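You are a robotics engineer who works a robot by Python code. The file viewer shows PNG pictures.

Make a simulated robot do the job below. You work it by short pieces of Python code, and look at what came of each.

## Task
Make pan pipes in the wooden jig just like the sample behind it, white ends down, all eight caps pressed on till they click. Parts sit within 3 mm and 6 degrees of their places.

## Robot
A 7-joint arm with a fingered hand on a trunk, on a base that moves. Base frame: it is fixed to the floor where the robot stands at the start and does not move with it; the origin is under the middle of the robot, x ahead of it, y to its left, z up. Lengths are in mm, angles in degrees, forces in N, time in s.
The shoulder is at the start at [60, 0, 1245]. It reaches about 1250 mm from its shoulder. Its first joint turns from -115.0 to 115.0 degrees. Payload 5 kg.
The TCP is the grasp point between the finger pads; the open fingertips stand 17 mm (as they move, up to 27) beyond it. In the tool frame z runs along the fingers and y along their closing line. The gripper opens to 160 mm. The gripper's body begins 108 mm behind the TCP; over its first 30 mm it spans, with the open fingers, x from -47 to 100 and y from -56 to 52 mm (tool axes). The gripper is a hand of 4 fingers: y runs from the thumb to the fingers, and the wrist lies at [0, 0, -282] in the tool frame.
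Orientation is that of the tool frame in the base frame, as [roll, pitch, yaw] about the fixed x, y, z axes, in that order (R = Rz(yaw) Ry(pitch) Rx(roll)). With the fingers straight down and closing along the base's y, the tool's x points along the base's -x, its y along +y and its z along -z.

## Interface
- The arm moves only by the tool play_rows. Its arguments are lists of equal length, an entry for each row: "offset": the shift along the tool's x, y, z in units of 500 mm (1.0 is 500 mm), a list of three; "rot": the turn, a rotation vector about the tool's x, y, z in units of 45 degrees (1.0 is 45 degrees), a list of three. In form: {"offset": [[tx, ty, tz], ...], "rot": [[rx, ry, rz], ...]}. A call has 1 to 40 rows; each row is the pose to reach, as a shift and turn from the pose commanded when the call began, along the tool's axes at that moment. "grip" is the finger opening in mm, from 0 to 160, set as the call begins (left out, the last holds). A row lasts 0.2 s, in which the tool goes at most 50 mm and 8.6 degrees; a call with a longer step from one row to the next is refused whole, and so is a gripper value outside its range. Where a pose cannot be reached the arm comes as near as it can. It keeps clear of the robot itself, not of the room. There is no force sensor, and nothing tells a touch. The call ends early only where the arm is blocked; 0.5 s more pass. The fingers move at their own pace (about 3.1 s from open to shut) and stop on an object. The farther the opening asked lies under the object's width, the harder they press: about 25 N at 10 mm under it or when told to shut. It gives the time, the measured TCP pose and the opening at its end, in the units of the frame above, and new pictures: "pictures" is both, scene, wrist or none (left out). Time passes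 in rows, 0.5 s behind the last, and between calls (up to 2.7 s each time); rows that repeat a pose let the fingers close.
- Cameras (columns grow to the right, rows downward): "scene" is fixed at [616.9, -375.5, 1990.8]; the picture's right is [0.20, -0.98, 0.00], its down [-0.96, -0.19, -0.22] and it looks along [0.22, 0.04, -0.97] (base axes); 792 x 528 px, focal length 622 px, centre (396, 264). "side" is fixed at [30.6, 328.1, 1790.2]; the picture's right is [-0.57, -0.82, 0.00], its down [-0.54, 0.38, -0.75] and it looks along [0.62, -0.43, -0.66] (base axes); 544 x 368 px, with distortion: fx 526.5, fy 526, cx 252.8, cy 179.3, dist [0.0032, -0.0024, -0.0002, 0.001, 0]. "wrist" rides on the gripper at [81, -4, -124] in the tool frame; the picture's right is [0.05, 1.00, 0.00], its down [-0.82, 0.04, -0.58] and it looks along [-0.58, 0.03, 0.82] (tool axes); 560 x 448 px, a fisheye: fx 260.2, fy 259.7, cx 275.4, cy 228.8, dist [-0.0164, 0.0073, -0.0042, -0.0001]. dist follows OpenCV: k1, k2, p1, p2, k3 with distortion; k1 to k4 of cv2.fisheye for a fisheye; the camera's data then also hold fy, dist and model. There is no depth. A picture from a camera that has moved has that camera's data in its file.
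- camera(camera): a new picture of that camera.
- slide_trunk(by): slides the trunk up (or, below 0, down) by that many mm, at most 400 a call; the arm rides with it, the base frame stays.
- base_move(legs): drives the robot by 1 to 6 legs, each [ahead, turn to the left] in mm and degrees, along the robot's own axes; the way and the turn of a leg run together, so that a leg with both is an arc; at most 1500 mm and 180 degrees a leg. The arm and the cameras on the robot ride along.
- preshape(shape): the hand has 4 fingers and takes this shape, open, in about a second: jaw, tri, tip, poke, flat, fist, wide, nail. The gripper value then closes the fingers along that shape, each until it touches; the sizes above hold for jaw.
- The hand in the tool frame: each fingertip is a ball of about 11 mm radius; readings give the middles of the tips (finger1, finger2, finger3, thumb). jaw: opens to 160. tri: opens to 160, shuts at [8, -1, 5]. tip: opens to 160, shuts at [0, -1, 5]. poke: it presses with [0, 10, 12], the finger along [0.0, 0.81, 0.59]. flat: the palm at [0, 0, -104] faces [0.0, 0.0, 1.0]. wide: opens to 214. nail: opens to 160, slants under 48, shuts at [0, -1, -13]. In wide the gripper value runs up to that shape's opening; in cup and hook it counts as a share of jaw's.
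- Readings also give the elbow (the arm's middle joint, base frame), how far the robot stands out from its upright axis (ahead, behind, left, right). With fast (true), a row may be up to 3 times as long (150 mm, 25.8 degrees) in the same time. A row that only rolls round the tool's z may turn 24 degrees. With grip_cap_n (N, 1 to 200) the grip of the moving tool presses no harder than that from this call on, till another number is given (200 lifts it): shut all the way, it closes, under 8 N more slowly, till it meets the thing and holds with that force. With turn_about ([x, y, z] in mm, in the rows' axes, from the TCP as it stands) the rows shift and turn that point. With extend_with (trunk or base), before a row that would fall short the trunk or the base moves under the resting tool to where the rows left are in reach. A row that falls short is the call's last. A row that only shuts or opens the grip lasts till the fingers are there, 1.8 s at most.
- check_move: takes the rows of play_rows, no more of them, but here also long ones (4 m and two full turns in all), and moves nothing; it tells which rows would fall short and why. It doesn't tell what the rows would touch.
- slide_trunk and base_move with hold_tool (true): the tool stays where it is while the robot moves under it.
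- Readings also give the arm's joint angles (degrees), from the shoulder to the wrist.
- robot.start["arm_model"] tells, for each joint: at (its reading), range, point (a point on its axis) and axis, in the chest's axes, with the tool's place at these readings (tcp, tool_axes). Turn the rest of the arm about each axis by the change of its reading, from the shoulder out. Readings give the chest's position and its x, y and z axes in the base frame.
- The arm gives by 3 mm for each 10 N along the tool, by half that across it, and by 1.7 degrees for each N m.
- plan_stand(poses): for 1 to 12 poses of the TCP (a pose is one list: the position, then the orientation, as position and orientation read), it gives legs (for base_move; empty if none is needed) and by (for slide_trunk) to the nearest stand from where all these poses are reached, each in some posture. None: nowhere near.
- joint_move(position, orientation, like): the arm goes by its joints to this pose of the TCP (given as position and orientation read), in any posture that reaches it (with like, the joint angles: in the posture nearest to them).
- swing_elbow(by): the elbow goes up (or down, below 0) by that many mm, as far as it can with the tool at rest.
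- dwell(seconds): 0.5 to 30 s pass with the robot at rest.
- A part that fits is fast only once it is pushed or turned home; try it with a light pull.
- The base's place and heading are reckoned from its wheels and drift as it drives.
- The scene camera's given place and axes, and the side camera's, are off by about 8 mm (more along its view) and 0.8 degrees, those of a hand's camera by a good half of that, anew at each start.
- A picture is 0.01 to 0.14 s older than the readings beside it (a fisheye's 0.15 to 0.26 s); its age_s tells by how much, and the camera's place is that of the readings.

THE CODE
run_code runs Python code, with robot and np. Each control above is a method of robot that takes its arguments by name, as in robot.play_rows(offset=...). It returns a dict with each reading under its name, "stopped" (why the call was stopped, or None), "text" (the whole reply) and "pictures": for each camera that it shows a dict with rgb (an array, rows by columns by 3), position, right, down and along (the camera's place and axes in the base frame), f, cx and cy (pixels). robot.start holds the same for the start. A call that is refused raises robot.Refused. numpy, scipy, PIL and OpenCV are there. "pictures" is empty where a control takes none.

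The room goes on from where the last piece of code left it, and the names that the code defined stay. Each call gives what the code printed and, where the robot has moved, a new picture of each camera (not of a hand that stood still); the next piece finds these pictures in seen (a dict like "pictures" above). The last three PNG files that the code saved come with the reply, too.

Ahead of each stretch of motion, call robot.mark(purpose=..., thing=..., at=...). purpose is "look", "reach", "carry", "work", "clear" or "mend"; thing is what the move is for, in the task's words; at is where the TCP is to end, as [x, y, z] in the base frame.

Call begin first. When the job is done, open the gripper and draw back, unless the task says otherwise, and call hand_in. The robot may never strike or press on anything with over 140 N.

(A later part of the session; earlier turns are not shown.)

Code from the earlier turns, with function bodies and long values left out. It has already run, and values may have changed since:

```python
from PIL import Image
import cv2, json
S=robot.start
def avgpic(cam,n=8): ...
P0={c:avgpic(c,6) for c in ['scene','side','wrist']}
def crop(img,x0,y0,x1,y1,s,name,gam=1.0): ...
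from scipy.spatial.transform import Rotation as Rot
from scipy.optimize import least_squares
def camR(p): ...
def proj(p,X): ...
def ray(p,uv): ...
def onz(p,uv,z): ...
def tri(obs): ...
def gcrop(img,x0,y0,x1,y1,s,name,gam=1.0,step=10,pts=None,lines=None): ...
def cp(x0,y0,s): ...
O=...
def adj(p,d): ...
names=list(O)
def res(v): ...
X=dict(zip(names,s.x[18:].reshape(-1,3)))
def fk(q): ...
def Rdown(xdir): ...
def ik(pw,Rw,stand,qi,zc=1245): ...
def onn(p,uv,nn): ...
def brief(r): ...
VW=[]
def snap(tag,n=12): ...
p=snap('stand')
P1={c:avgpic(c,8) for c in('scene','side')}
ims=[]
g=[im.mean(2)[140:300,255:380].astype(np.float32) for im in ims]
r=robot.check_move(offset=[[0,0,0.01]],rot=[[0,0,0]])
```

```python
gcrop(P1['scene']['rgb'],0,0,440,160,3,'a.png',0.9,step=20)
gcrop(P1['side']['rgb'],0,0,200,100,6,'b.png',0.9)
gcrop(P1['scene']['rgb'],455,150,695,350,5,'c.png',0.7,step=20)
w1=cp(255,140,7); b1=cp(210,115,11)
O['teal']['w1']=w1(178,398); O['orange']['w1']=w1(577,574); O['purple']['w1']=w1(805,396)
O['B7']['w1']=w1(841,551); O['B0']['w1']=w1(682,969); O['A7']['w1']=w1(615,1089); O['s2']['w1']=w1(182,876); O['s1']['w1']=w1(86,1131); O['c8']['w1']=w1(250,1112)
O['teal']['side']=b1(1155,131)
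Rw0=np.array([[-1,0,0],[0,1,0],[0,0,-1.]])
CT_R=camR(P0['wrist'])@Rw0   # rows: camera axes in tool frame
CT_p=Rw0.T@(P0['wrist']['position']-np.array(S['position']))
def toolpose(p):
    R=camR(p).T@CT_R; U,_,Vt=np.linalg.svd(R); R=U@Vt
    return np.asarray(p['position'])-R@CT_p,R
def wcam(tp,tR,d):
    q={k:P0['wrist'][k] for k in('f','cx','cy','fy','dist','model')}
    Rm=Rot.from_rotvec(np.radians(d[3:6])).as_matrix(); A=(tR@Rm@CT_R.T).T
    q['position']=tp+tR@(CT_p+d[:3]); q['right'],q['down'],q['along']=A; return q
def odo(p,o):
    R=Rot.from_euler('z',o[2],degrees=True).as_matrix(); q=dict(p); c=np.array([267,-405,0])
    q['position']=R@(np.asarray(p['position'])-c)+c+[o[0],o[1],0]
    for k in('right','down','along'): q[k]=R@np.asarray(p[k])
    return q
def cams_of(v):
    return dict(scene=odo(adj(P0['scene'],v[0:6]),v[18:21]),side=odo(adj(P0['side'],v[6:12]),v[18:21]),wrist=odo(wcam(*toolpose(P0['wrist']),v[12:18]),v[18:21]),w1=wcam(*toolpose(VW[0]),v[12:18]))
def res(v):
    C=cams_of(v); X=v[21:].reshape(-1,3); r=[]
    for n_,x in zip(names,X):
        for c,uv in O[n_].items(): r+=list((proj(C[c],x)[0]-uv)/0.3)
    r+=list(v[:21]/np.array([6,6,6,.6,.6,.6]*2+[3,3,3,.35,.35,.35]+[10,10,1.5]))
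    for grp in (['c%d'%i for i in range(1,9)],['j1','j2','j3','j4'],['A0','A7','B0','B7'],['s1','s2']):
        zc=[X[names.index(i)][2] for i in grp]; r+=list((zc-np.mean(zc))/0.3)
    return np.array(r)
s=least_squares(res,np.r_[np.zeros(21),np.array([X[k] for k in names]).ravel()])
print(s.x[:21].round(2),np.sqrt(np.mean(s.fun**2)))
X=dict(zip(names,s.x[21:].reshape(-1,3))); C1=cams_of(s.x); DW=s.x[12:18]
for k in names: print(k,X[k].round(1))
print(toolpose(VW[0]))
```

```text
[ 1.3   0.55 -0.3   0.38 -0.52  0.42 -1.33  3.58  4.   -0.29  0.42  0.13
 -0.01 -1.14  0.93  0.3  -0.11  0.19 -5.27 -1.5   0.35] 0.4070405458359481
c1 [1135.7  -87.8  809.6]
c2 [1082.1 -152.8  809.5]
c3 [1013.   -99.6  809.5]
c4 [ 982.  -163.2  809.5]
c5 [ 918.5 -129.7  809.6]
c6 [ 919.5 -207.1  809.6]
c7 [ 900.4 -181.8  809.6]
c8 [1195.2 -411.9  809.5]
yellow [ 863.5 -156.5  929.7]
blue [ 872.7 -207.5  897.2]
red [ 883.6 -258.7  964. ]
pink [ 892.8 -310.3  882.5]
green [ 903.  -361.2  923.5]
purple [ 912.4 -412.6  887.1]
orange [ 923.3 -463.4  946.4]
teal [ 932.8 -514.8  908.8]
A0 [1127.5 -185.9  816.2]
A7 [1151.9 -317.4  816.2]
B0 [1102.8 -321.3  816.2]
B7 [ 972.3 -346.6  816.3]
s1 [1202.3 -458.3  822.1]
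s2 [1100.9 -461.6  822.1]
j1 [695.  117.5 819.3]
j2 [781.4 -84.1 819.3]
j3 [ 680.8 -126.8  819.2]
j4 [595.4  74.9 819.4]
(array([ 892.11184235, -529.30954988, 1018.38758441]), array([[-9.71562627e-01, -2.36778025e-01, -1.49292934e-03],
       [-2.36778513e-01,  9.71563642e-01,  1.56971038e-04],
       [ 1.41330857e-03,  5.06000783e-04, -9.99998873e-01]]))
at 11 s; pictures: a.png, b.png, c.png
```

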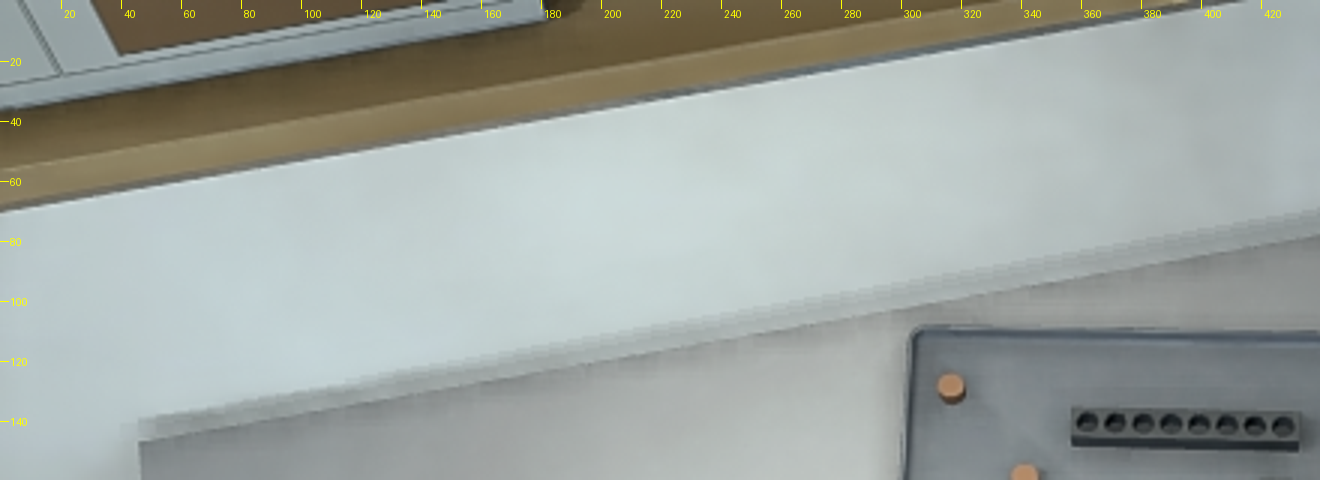

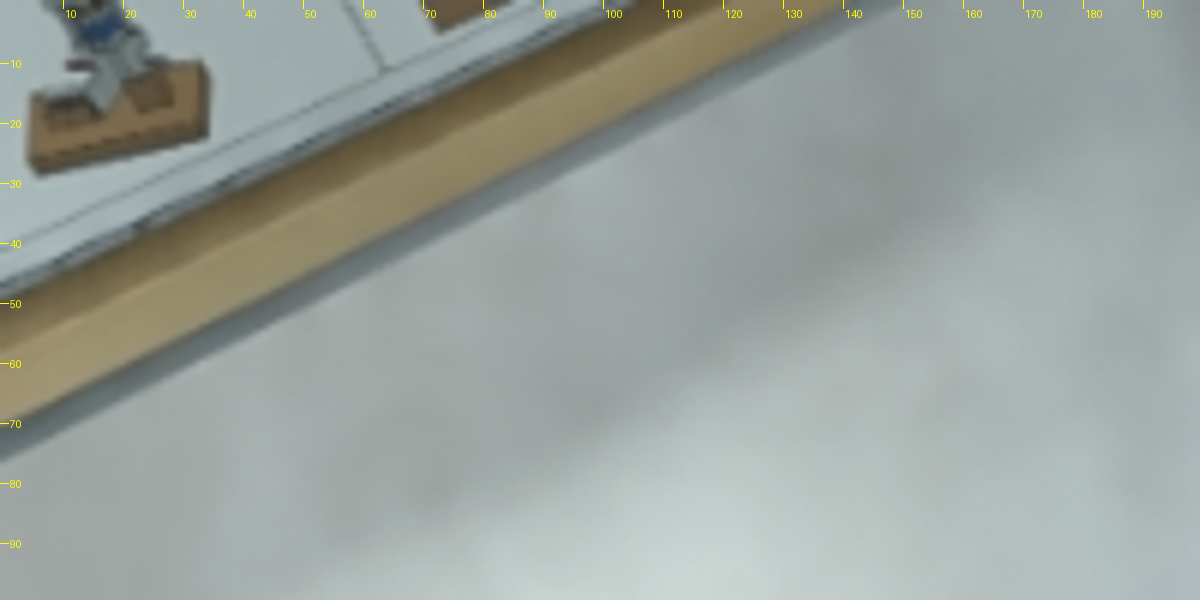

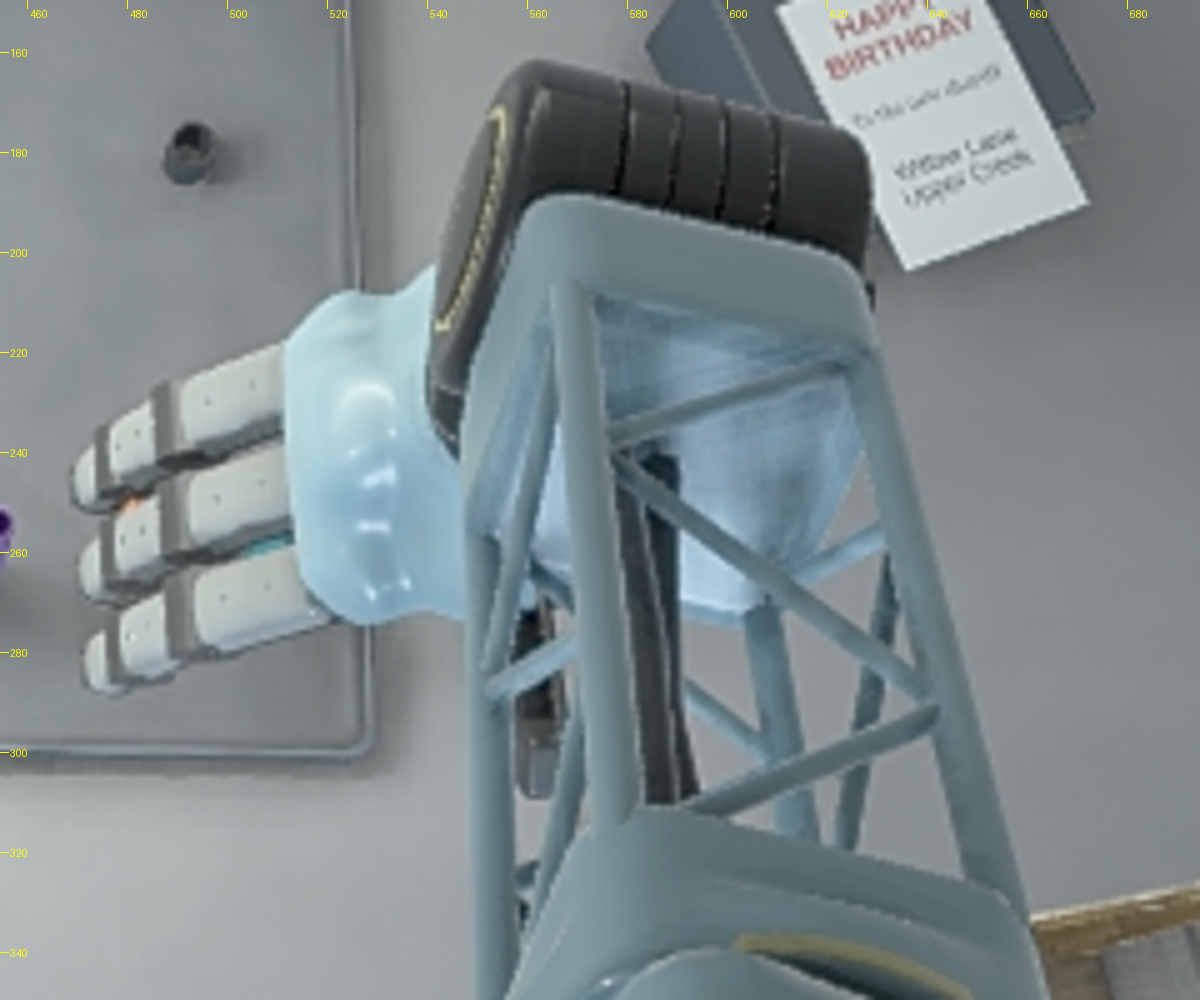

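```python
CMD=dict(p=np.array([892.3,-529.0,1018.6]),yaw=193.7); LOG=[]
def mkpath(wps,v=40,rv=7.5,blend=25,vend=None):
    # wps: list of (x,y,z,yaw[,speed of the segment that ends there])
    P=[np.r_[CMD['p'],CMD['yaw']]]+[np.array(w[:4],float) for w in wps]; sp=[w[4] if len(w)>4 else v for w in wps]
    D=[];V=[]
    def seg(a,b,s_):
        m=max(2,int(max(np.linalg.norm(b[:3]-a[:3]),abs(b[3]-a[3])*3)*2))
        for t in np.linspace(0,1,m,endpoint=False): D.append(a+(b-a)*t); V.append(s_)
    cur=P[0]
    for i in range(1,len(P)):
        if i<len(P)-1:
            l1=np.linalg.norm((P[i]-P[i-1])[:3]); l2=np.linalg.norm((P[i+1]-P[i])[:3]); bl=min(blend,l1*.45,l2*.45)
            A=P[i]+(P[i-1]-P[i])*bl/max(l1,1e-6); B=P[i]+(P[i+1]-P[i])*bl/max(l2,1e-6); seg(cur,A,sp[i-1])
            for t in np.linspace(0,1,max(2,int(bl*4)),endpoint=False): D.append((1-t)**2*A+2*t*(1-t)*P[i]+t*t*B); V.append(sp[i-1]*(1-t)+sp[i]*t)
            cur=B
        else: seg(cur,P[i],sp[i-1]); D.append(P[i]); V.append(sp[i-1])
    D=np.array(D); V=np.array(V); ds=np.linalg.norm(np.diff(D[:,:3],axis=0),axis=1); dy=np.abs(np.diff(D[:,3]))
    de=np.maximum(ds,dy*V[:-1]/rv)+1e-9; vv=V.copy(); acc=16.; vv[0]=min(vv[0],6); vv[-1]=min(vv[-1],4)
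    for i in range(1,len(vv)): vv[i]=min(vv[i],np.sqrt(vv[i-1]**2+2*acc*de[i-1]))
    for i in range(len(vv)-2,-1,-1): vv[i]=min(vv[i],np.sqrt(vv[i+1]**2+2*acc*de[i]))
    T=np.r_[0,np.cumsum(de/((vv[1:]+vv[:-1])/2))]; N=max(1,int(np.ceil(T[-1])))
    ts=np.linspace(0,T[-1],N+1)[1:]
    return np.stack([np.interp(ts,T,D[:,k]) for k in range(4)],1)
def rows_of(path):
    R0=Rdown(CMD['yaw']); off=[(R0.T@(q[:3]-CMD['p'])/500).tolist() for q in path]; rot=[[0,0,float(-(q[3]-CMD['yaw'])/45)] for q in path]
    return off,rot
LAST={}
def play(path,**kw):
    global LAST
    for i in range(0,len(path),40):
        ch=path[i:i+40]; off,rot=rows_of(ch); r=robot.play_rows(offset=off,rot=rot,**kw); LAST=r
        CMD['p']=np.array(ch[-1][:3]); CMD['yaw']=float(ch[-1][3])
        e=np.array(r['position'])-CMD['p']; LOG.append((CMD['p'].copy(),CMD['yaw'],np.array(r['position']),r['orientation']))
        print('t',r['time_s'],'cmd',CMD['p'].round(1),round(CMD['yaw'],1),'err',e.round(1),r['orientation'],'gap',r['finger_gap'],'rows',len(ch),'STOP '+str(r['stopped']) if r['stopped'] else '')
        if r['stopped'] or 'short' in r['text']: print(r['text']); raise RuntimeError('stopped')
    return r
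def go(wps,v=40,rv=7.5,blend=25,hold=0,**kw):
    path=mkpath(wps,v,rv,blend)
    if hold: path=np.vstack([path]+[path[-1:]]*hold)
    return play(path,**kw)
def grip(g,n=1,**kw): return play(np.array([np.r_[CMD['p'],CMD['yaw']]]*n),grip=g,**kw)
def chk(wps,**kw):
    off,rot=rows_of(mkpath(wps,**kw)[:40]); print(robot.check_move(offset=off,rot=rot)['text'])
def snap(tag,n=10):
    p=avgpic('wrist',n); p['tag']=tag; p['cmd']=(CMD['p'].copy(),CMD['yaw']); p['r']={k:v for k,v in LAST.items() if k not in('pictures','text')}; VW.append(p)
    tp,tR=toolpose(p); print('view',len(VW)-1,tag,'cam-tcp minus cmd',(tp-CMD['p']).round(2),'rot',np.degrees(Rot.from_matrix(tR@Rdown(CMD['yaw']).T).as_rotvec()).round(2)); return p
VW[0]['cmd']=(CMD['p'].copy(),CMD['yaw'])
cB=(X['B0']+X['B7'])/2; yB=np.degrees(np.arctan2(*(X['B7']-X['B0'])[1::-1]))%360; print(cB,yB)
wp=[(995,-405,1002,192),(cB[0],cB[1],890,yB)]
chk(wp,blend=40)
robot.mark(purpose='reach',thing='lower bar',at=[cB[0],cB[1],820])
r=go(wp,blend=40,grip=56); print(r['text'])
p=snap('overB'); Image.fromarray(p['rgb']).resize((1400,1120),Image.BICUBIC).save('a.png')
```

```text
[1037.53463154 -333.9662208   816.2614912 ] 190.96292374659106
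every row is in reach
fingertips at the last pose, as now bent (base frame): [[991.0, -250.0, 885.0], [1020.0, -244.0, 885.0], [1050.0, -238.0, 885.0], [1055.0, -423.0, 887.0]]
t 13.6 cmd [1037.5 -334.   890. ] 191.0 err [1.1 0.4 1.3] [180.0, -0.3, -169.2] gap 55.8 rows 10 
time_s: 13.6
position: [1038.6, -333.6, 891.3]
orientation: [180.0, -0.3, -169.2]
finger_gap: 55.8
shape: jaw
fingertips: [[30.4, 37.0, 6.2], [0.2, 36.8, 5.6], [-29.9, 37.4, 5.7], [0.0, -42.3, 4.0]]
joint angles: [23.4, 44.0, 20.5, 94.1, -19.8, 45.9, -81.4]
elbow: [694.9, -437.8, 1468.2]
joints allow a turn about the tool's z of: [310.0, -120.0]
trunk travel left (down, up): [-490.0, 500.0]
robot x, y, heading: [266.9, -405.2, 13.5]
stands out: [826.0, 310.0, 350.0, 350.0]
chest position: [265.2, -404.1, 1136.4]
chest axes: [[0.9719, 0.2354, 0.0], [-0.2354, 0.9719, 0.0], [0.0, 0.0, 1.0]]
view 1 overB cam-tcp minus cmd [0.05 1.42 0.65] rot [-0.03  0.25 -0.09]
at 14 s; pictures: scene, wrist, side, a.png
```

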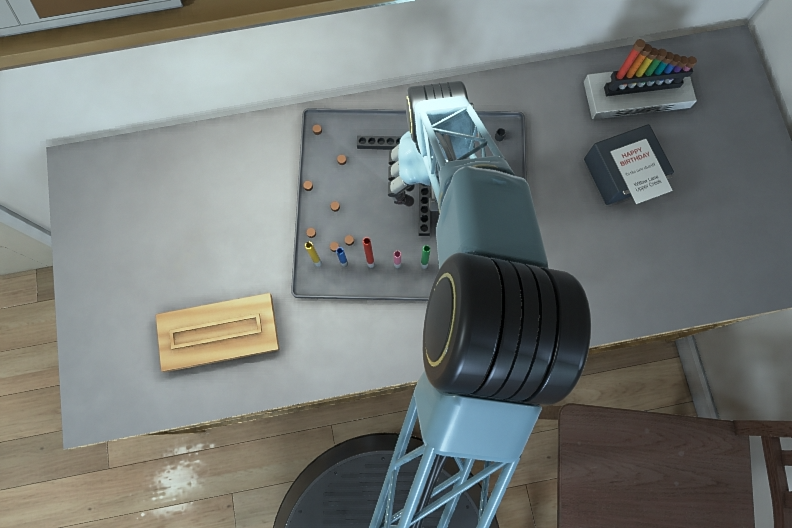

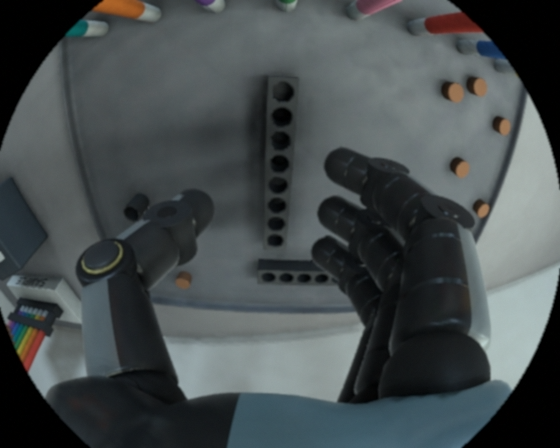

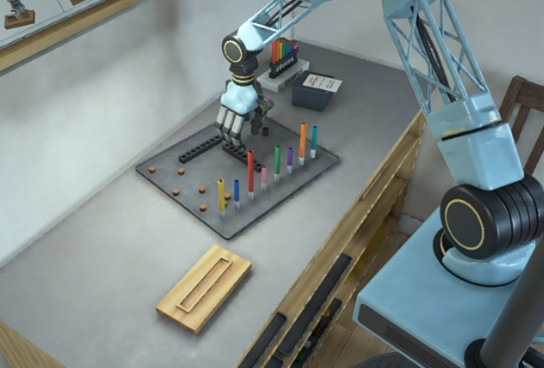

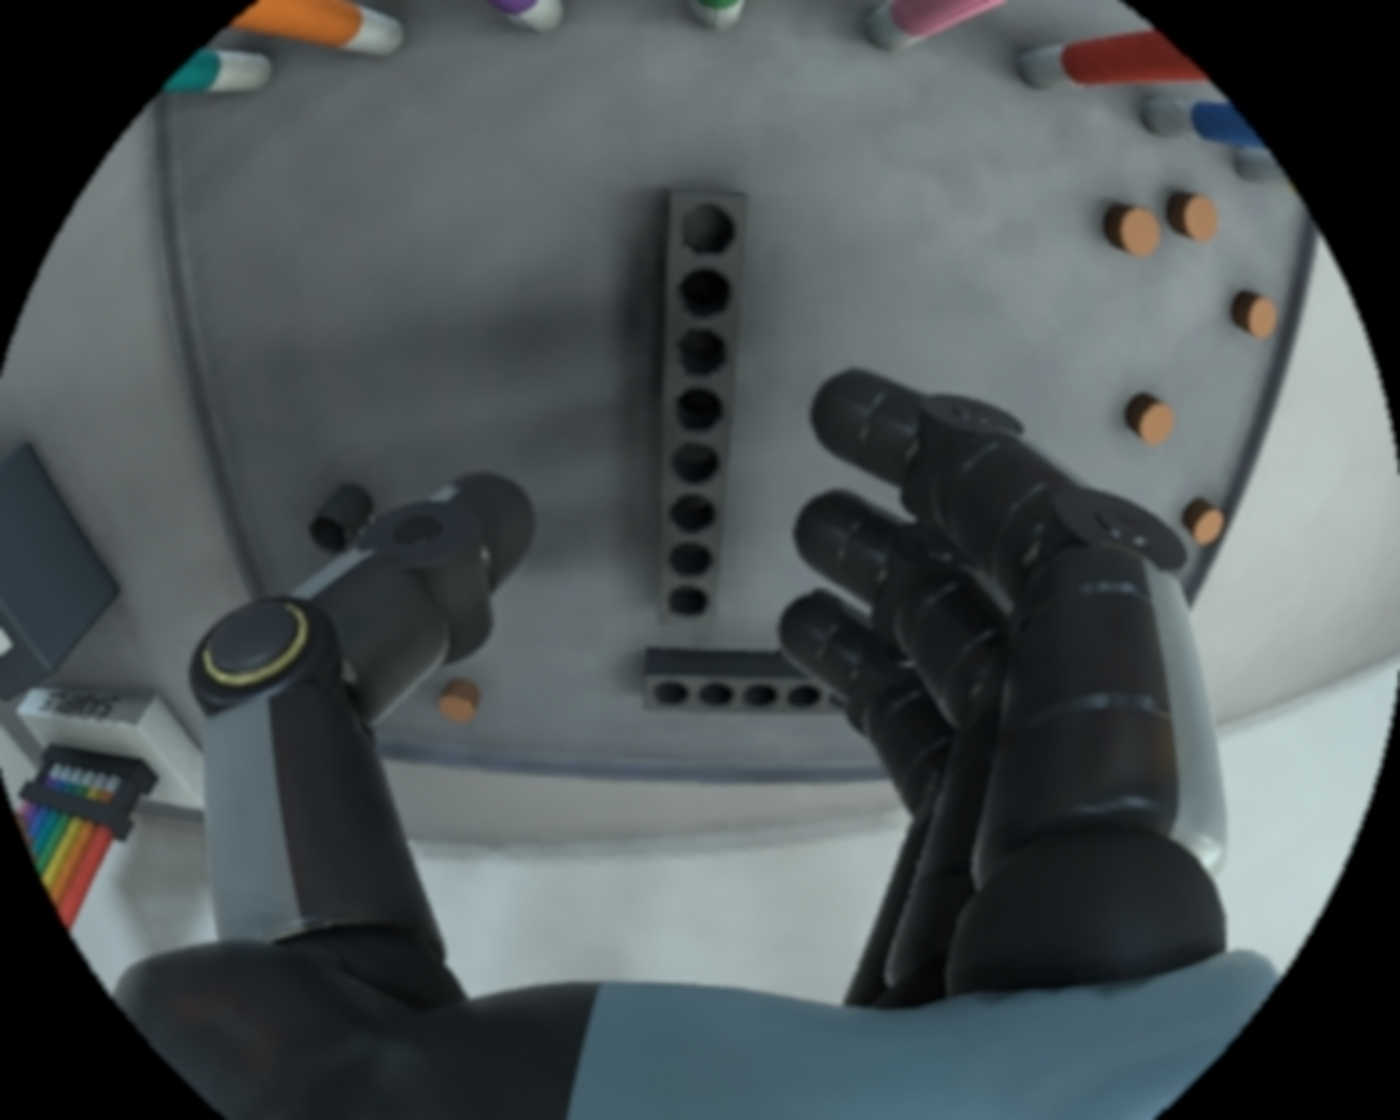

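```python
p=VW[1]
gcrop(p['rgb'],245,65,345,295,6,'a.png',0.6)
gcrop(p['rgb'],400,0,530,230,6,'b.png',0.7)
im=Image.fromarray((255*(p['rgb'][265:380,0:95]/255.)**0.6).astype(np.uint8)).resize((950,1150),Image.BICUBIC).rotate(160,Image.BICUBIC,expand=True)
im2=Image.fromarray((255*(p['rgb'][0:50,55:235]/255.)**0.7).astype(np.uint8)).resize((1440,400),Image.BICUBIC)
W=Image.new('RGB',(1440,im.size[1]+400)); W.paste(im2,(0,0)); W.paste(im,(0,400)); W.save('c.png')
```

```text
at 14 s; pictures: a.png, b.png, c.png
```

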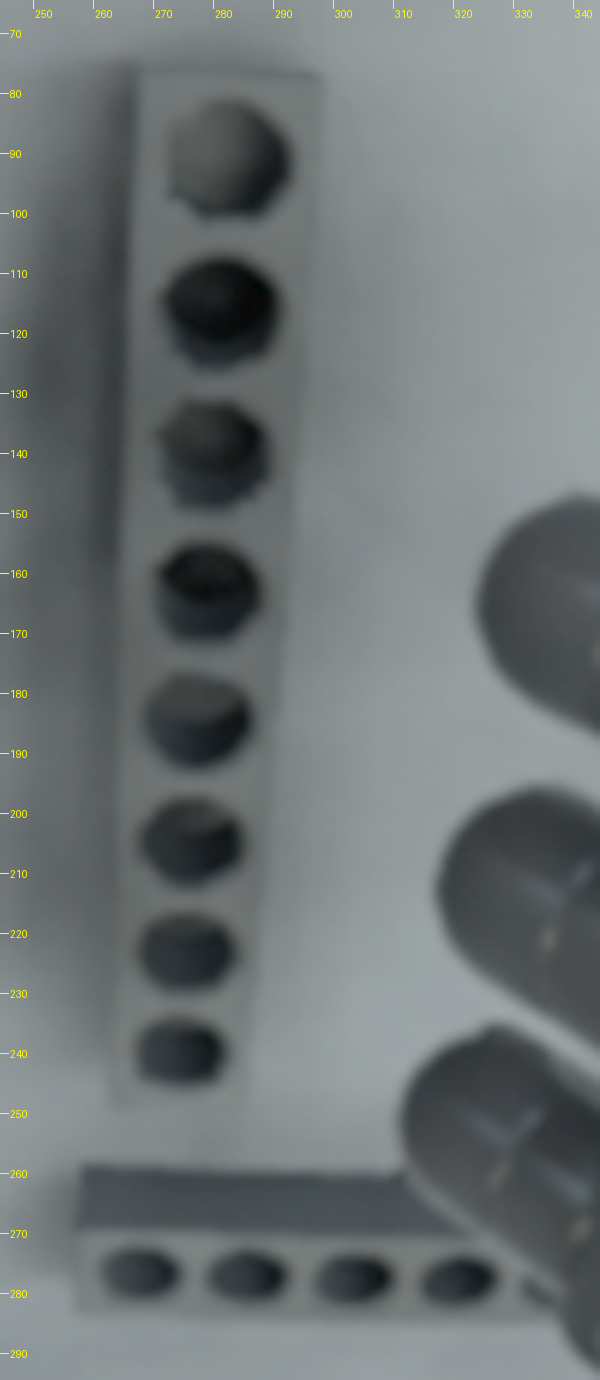

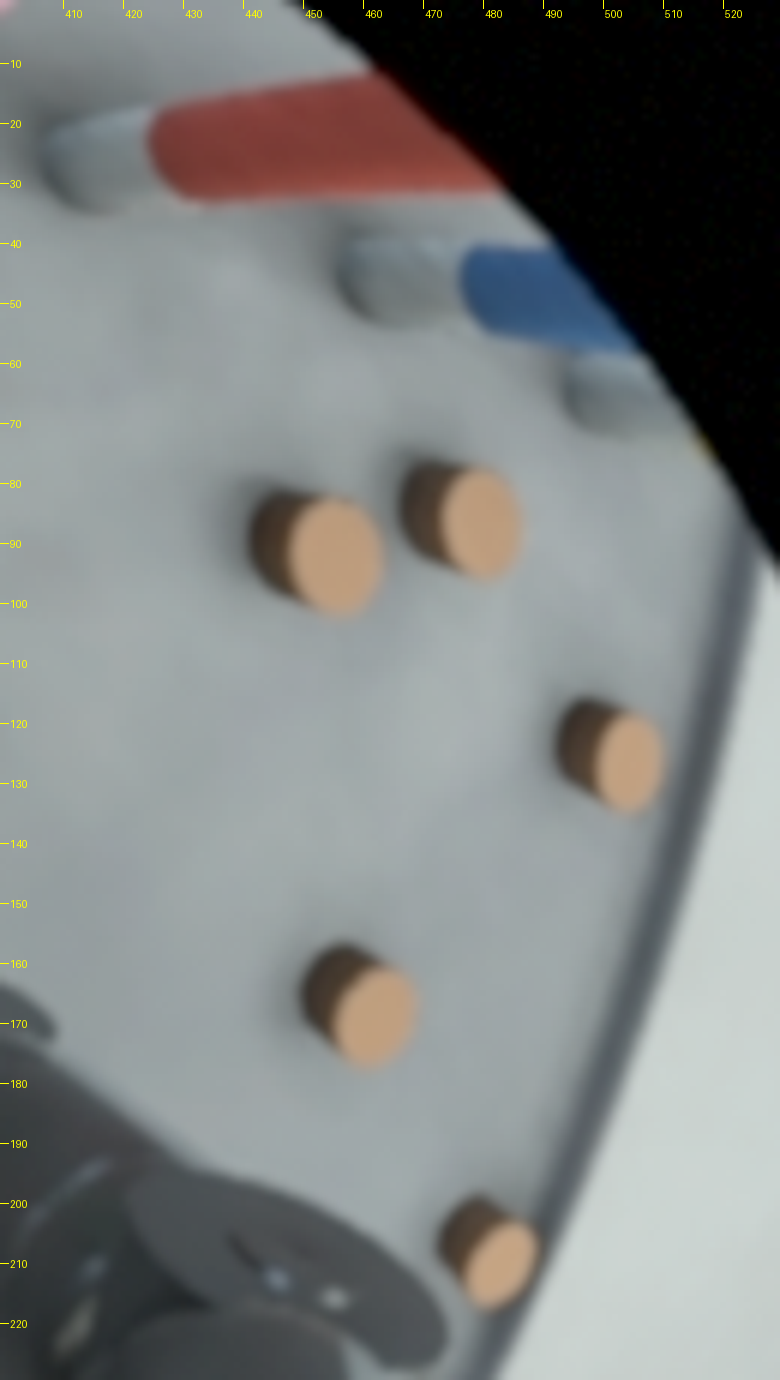

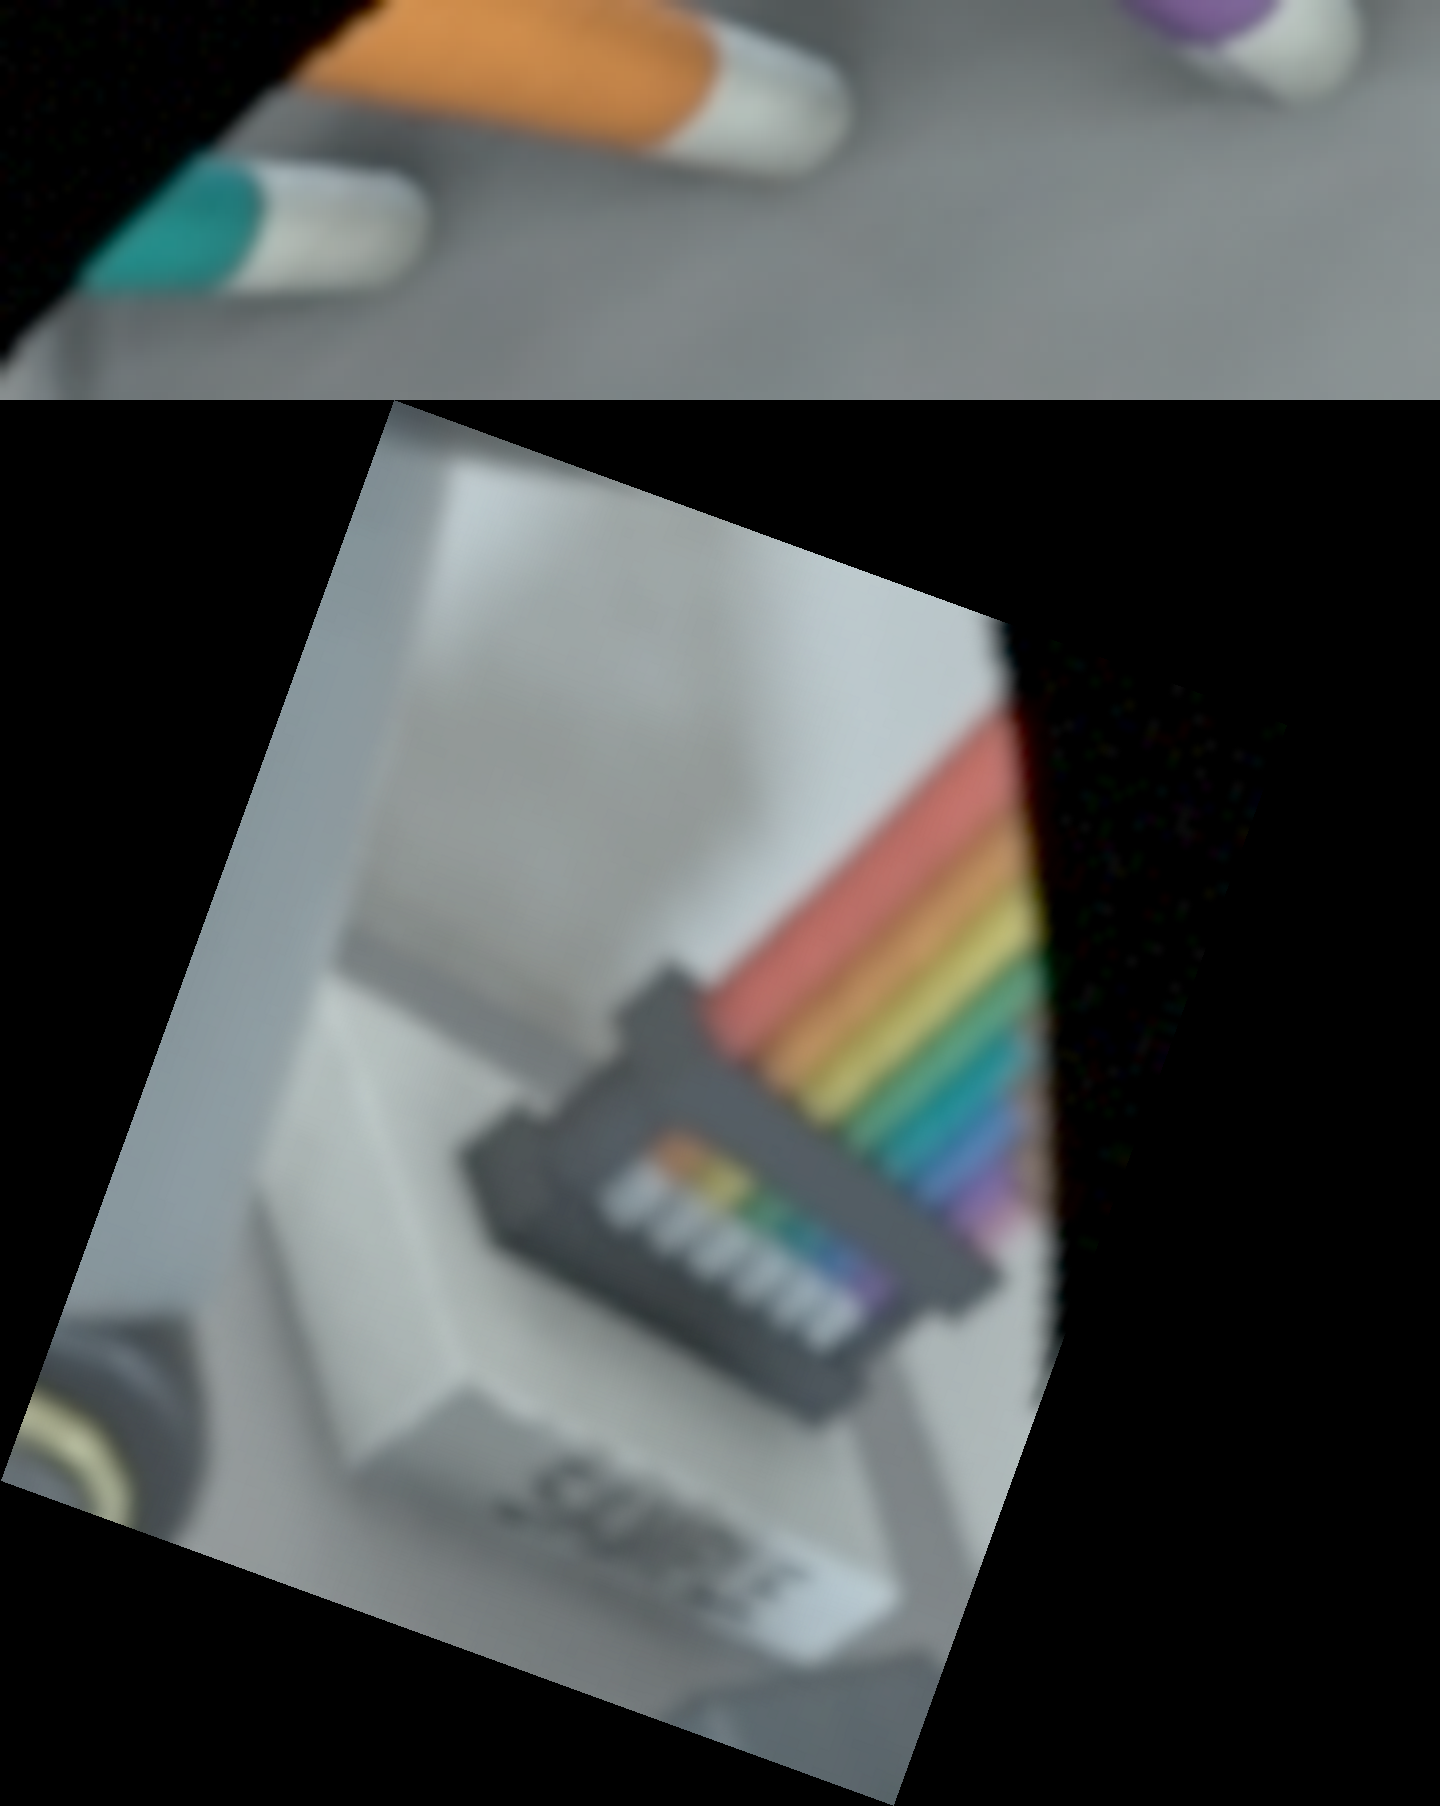

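```python
from scipy.ndimage import map_coordinates, gaussian_filter
def circ(c,r,N=48,a0=0,a1=360):
    t=np.radians(np.linspace(a0,a1,N)); return np.asarray(c)+r*np.stack([np.cos(t),np.sin(t),0*t],1)
def ballout(cam,c,r,N=48):
    c=np.asarray(c,float); d=c-cam['position']; L=np.linalg.norm(d); d/=L
    u=cam['right']-d*(d@cam['right']); u/=np.linalg.norm(u); v=np.cross(d,u)
    t=np.linspace(0,2*np.pi,N); return c-d*r*r/L+r*np.sqrt(1-r*r/L/L)*(np.outer(np.cos(t),u)+np.outer(np.sin(t),v))
tc=wcam(np.zeros(3),np.eye(3),np.zeros(6))
T160=np.array([[30,89.7,6.1],[0,89.7,6.1],[-30,89.7,6.1],[0,-92.4,3.9]]); T56=np.array([[30,37.1,5.8],[0,37.1,5.8],[-30,37.1,5.8],[0,-42.3,4.0]])
gcrop(VW[0]['rgb'],80,140,470,290,4,'a.png',0.6,lines=[proj(tc,ballout(tc,c,11)) for c in T160])
gcrop(VW[1]['rgb'],150,135,400,285,6,'b.png',0.6,lines=[proj(tc,ballout(tc,c,11)) for c in T56])
cam=wcam(*toolpose(VW[1]),DW)
L=[proj(cam,circ(X['B0']+(X['B7']-X['B0'])*i/7,7.6)) for i in range(8)]+[proj(cam,circ(X['A0']+(X['A7']-X['A0'])*i/7,7.6)) for i in range(8)]+[proj(cam,circ(X['c%d'%i],9)) for i in range(1,9)]
gcrop(VW[1]['rgb'],110,50,530,310,3,'c.png',0.6,lines=L)
```

```text
at 14 s; pictures: a.png, b.png, c.png
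```

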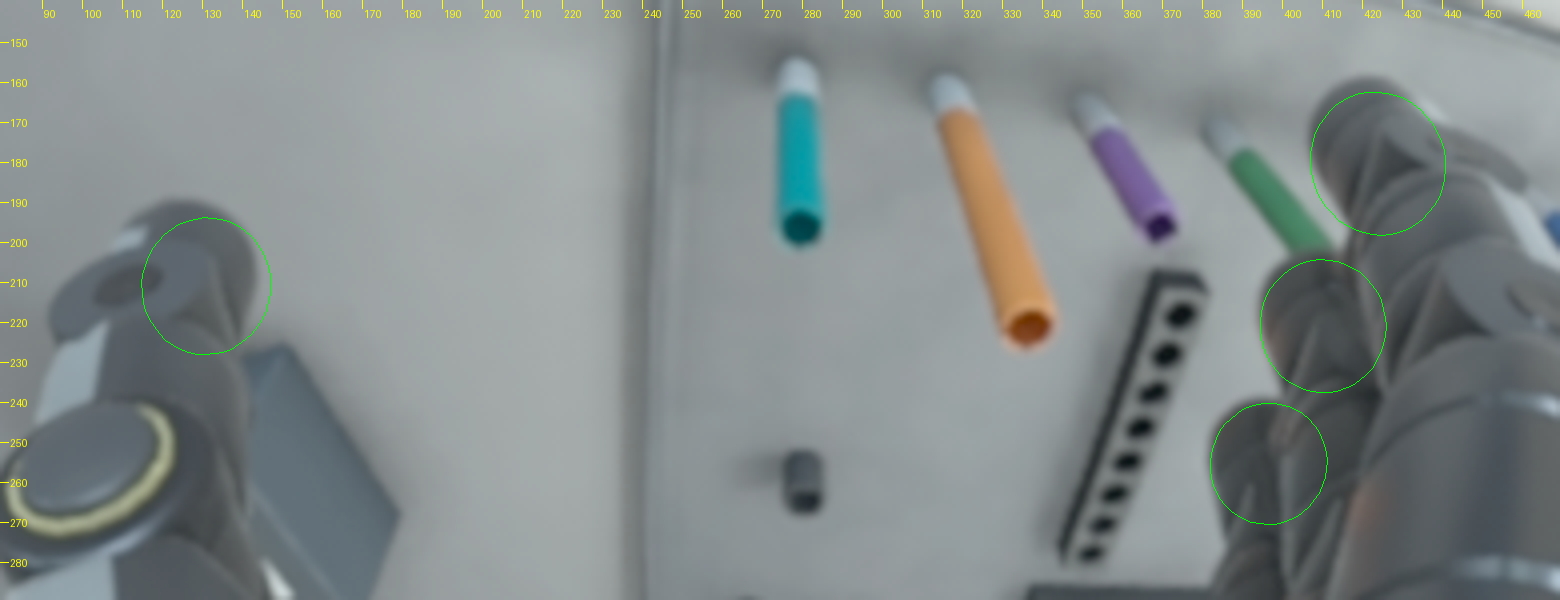

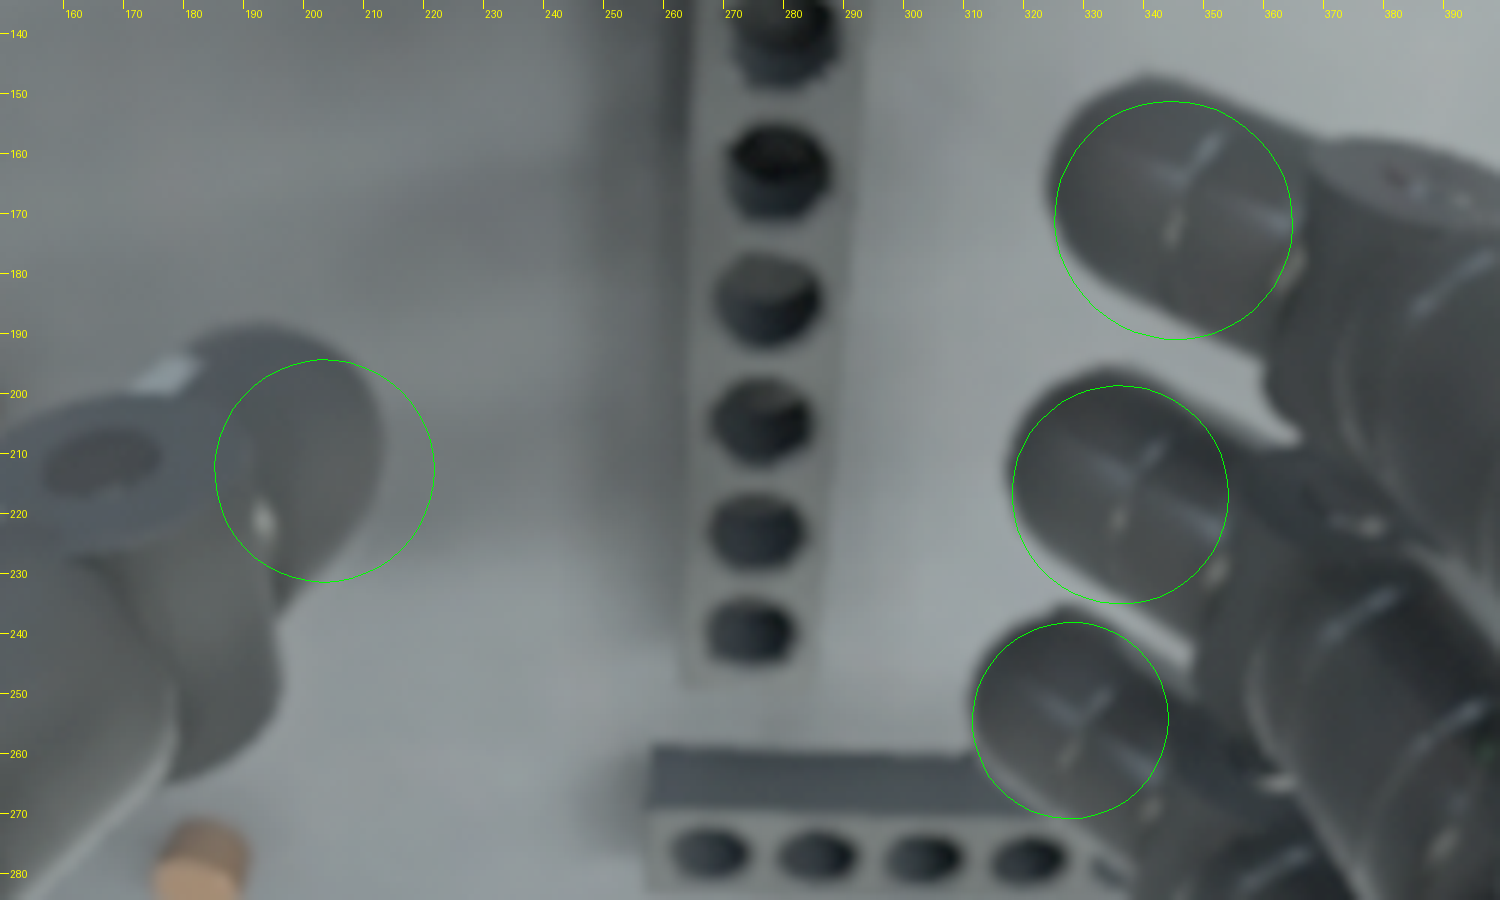

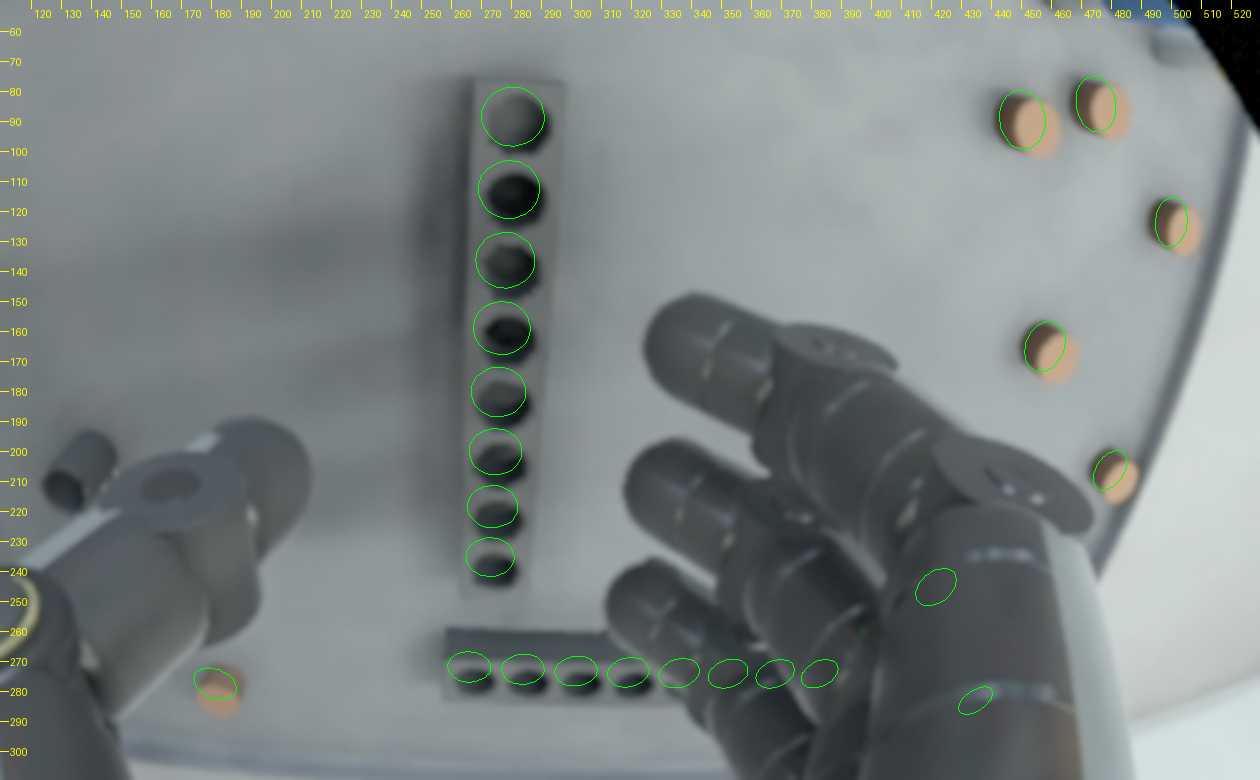

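```python
def prep(img):
    return img.astype(np.float32)
def edges(img,uv,nrm,rng=2.5,mode='any',col=None):
    s=np.arange(-rng-1,rng+1.01,0.25); pts=uv[:,None,:]+s[None,:,None]*nrm[:,None,:]
    pr=np.stack([map_coordinates(img[...,k],[pts[...,1],pts[...,0]],order=3,mode='nearest',prefilter=False) for k in range(3)],-1)
    g=(pr[:,6:]-pr[:,:-6])/1.5; s=s[3:-3]
    if mode=='any': m=np.linalg.norm(g,axis=-1)/1.73
    elif mode=='dark': m=g.mean(-1)
    elif mode=='light': m=-g.mean(-1)
    elif mode=='col': m=-(g@(np.array(col)/np.linalg.norm(col)))
    i=np.argmax(m,1); ok=(i>0)&(i<len(s)-1); i=np.clip(i,1,len(s)-2); k=np.arange(len(i))
    a,b,c=m[k,i-1],m[k,i],m[k,i+1]; d=0.5*(a-c)/np.minimum(a-2*b+c,-1e-6)
    return s[i]+0.25*np.clip(d,-1,1),np.where(ok,b,0)
def fitcirc(cam,img,c,r,mode='dark',col=None,a0=0,a1=360,rng=(4,2,1.5),freer=True,N=40):
    img=prep(img); c=np.array(c,float); t=np.radians(np.linspace(a0,a1,N,endpoint=False)); U=np.stack([np.cos(t),np.sin(t),0*t],1); Tn=np.stack([-np.sin(t),np.cos(t),0*t],1); r0=r
    for rg in rng:
        uv=proj(cam,c+r*U); tg=proj(cam,c+r*U+0.1*Tn)-uv; nr=np.stack([tg[:,1],-tg[:,0]],1); nr/=np.linalg.norm(nr,axis=1)[:,None]
        dr=(proj(cam,c+(r+.1)*U)-uv)*10; nr*=np.sign((nr*dr).sum(1))[:,None]
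        d,wt=edges(img,uv,nr,rg,mode,col); wt=np.sqrt(np.clip(wt/max(np.percentile(wt,60),1e-3),0,1))
        J=np.stack([((proj(cam,c+r*U+e)-uv)*10*nr).sum(1) for e in([.1,0,0],[0,.1,0])]+[(dr*nr).sum(1)],1)
        s=least_squares(lambda x:np.r_[wt*(J@x-d),(x[2]+r-r0)*(0.3 if freer else 30)],np.zeros(3),loss='soft_l1',f_scale=0.3)
        c[:2]+=s.x[:2]; r+=s.x[2]
    return dict(c=c,r=r,uv=proj(cam,c)[0],rms=np.sqrt(np.mean(s.fun[:-1]**2)),ring=proj(cam,circ(c,r)))
VIEW={'scene':P0['scene'],'side':P0['side'],'wrist':P0['wrist'],'w0':VW[0],'w1':VW[1]}
OB={k:{('w0' if c=='w1' else c):(np.array(uv),0.35) for c,uv in v.items()} for k,v in O.items()}
for b_ in 'AB':
    for i in range(1,7): X[b_+str(i)]=X[b_+'0']+(X[b_+'7']-X[b_+'0'])*i/7; OB[b_+str(i)]={}
CAPC=[1,0.1,-0.8]
def add(view,cam,ks,sig,shift=(0,0,0),rng=(3,2,1.5),show=True):
    L=[]
    for k in ks:
        if k[0] in'AB': f=fitcirc(cam,VIEW[view]['rgb'],X[k]+shift,7.5,'dark',rng=rng)
        elif k[0]=='c': f=fitcirc(cam,VIEW[view]['rgb'],X[k]+shift,9,'col',[1,.55,.1],rng=rng)
        else: f=fitcirc(cam,VIEW[view]['rgb'],X[k]+shift,5.5,'dark',rng=rng)
        old=OB[k].get(view,(f['uv'],))[0]; OB[k][view]=(f['uv'],sig); L.append(f['ring'])
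        if show: print(view,k,(f['c']-X[k])[:2].round(1),round(f['r'],2),round(f['rms'],2),(f['uv']-old).round(1))
    return L
L=add('w1',cam,['B%d'%i for i in range(8)]+['A7','A6','A5','A4'],0.25,shift=(4,2,0))+add('w1',cam,['c3','c4','c5','c6','c7'],0.25,shift=(3,6,0))+add('w1',cam,['c8'],0.25,shift=(6,2,0))
gcrop(VW[1]['rgb'],160,60,520,300,4,'a.png',0.6,lines=L)
L=add('scene',C1['scene'],[b_+str(i) for b_ in'AB' for i in range(8)]+['c1','c2','c3','c4','c5','c6','c8'],0.2,rng=(1.5,1,1))
gcrop(P0['scene']['rgb'],295,115,515,275,6,'b.png',0.6,lines=L)
```

```text
w1 B0 [5.2 3. ] 7.34 0.23 [0. 0.]
w1 B1 [4.8 3. ] 7.52 0.14 [0. 0.]
w1 B2 [4.2 2.8] 7.58 0.23 [0. 0.]
w1 B3 [3.6 2.5] 7.65 0.22 [0. 0.]
w1 B4 [3.3 2.7] 7.38 0.22 [0. 0.]
w1 B5 [2.9 2.4] 7.56 0.44 [0. 0.]
w1 B6 [2.6 2.4] 7.54 0.3 [0. 0.]
w1 B7 [1.9 2. ] 7.8 0.3 [0. 0.]
w1 A7 [7.  3.8] 7.09 0.14 [0. 0.]
w1 A6 [6.6 4. ] 7.1 0.17 [0. 0.]
w1 A5 [6.3 4.3] 7.02 0.2 [0. 0.]
w1 A4 [6.2 4.8] 7.01 0.13 [0. 0.]
w1 c3 [ 2.8 10.1] 9.29 0.21 [0. 0.]
w1 c4 [1.6 8.3] 8.87 0.3 [0. 0.]
w1 c5 [-0.5  9.3] 9.16 0.37 [0. 0.]
w1 c6 [-0.3  6.7] 9.0 0.3 [0. 0.]
w1 c7 [-0.7  6.2] 8.08 0.13 [0. 0.]
w1 c8 [9.9 1.1] 8.95 0.2 [0. 0.]
scene A0 [-0.2 -0.8] 7.35 0.12 [0.1 0.2]
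scene A1 [-0.4 -0.7] 7.17 0.1 [0. 0.]
scene A2 [-0.4 -0.6] 7.3 0.08 [0. 0.]
scene A3 [-0.2 -0.4] 7.53 0.09 [0. 0.]
scene A4 [-0.3 -0.3] 7.48 0.12 [0. 0.]
scene A5 [-0.  -0.2] 7.44 0.19 [0. 0.]
scene A6 [-0.3 -0.1] 7.31 0.12 [0. 0.]
scene A7 [-0.3  0. ] 7.51 0.09 [0.1 0.1]
scene B0 [-0.9 -0.3] 7.48 0.11 [0.1 0.3]
scene B1 [-0.9 -0.5] 7.55 0.13 [0. 0.]
scene B2 [-1.  -0.3] 7.54 0.08 [0. 0.]
scene B3 [-0.5 -0.4] 7.56 0.08 [0. 0.]
scene B4 [-0.7 -0.4] 7.51 0.07 [0. 0.]
scene B5 [-0.5 -0.4] 7.52 0.13 [0. 0.]
scene B6 [-0.7 -0.2] 7.59 0.15 [0. 0.]
scene B7 [-0.6 -0.2] 7.71 0.12 [0.2 0.5]
scene c1 [1.4 0.3] 8.5 0.13 [-0.1 -0.9]
scene c2 [ 0.3 -0.1] 8.77 0.08 [ 0.  -0.1]
scene c3 [0.3 0.5] 8.69 0.09 [-0.3 -0.2]
scene c4 [-0.2  0.1] 8.22 0.14 [-0.   0.2]
scene c5 [-0.   0.4] 8.39 0.09 [-0.2 -0.1]
scene c6 [-0.5  0.3] 8.37 0.07 [-0.1  0.2]
scene c8 [ 0.6 -0.2] 8.65 0.14 [ 0.1 -0.2]
at 14 s; pictures: a.png, b.png
```

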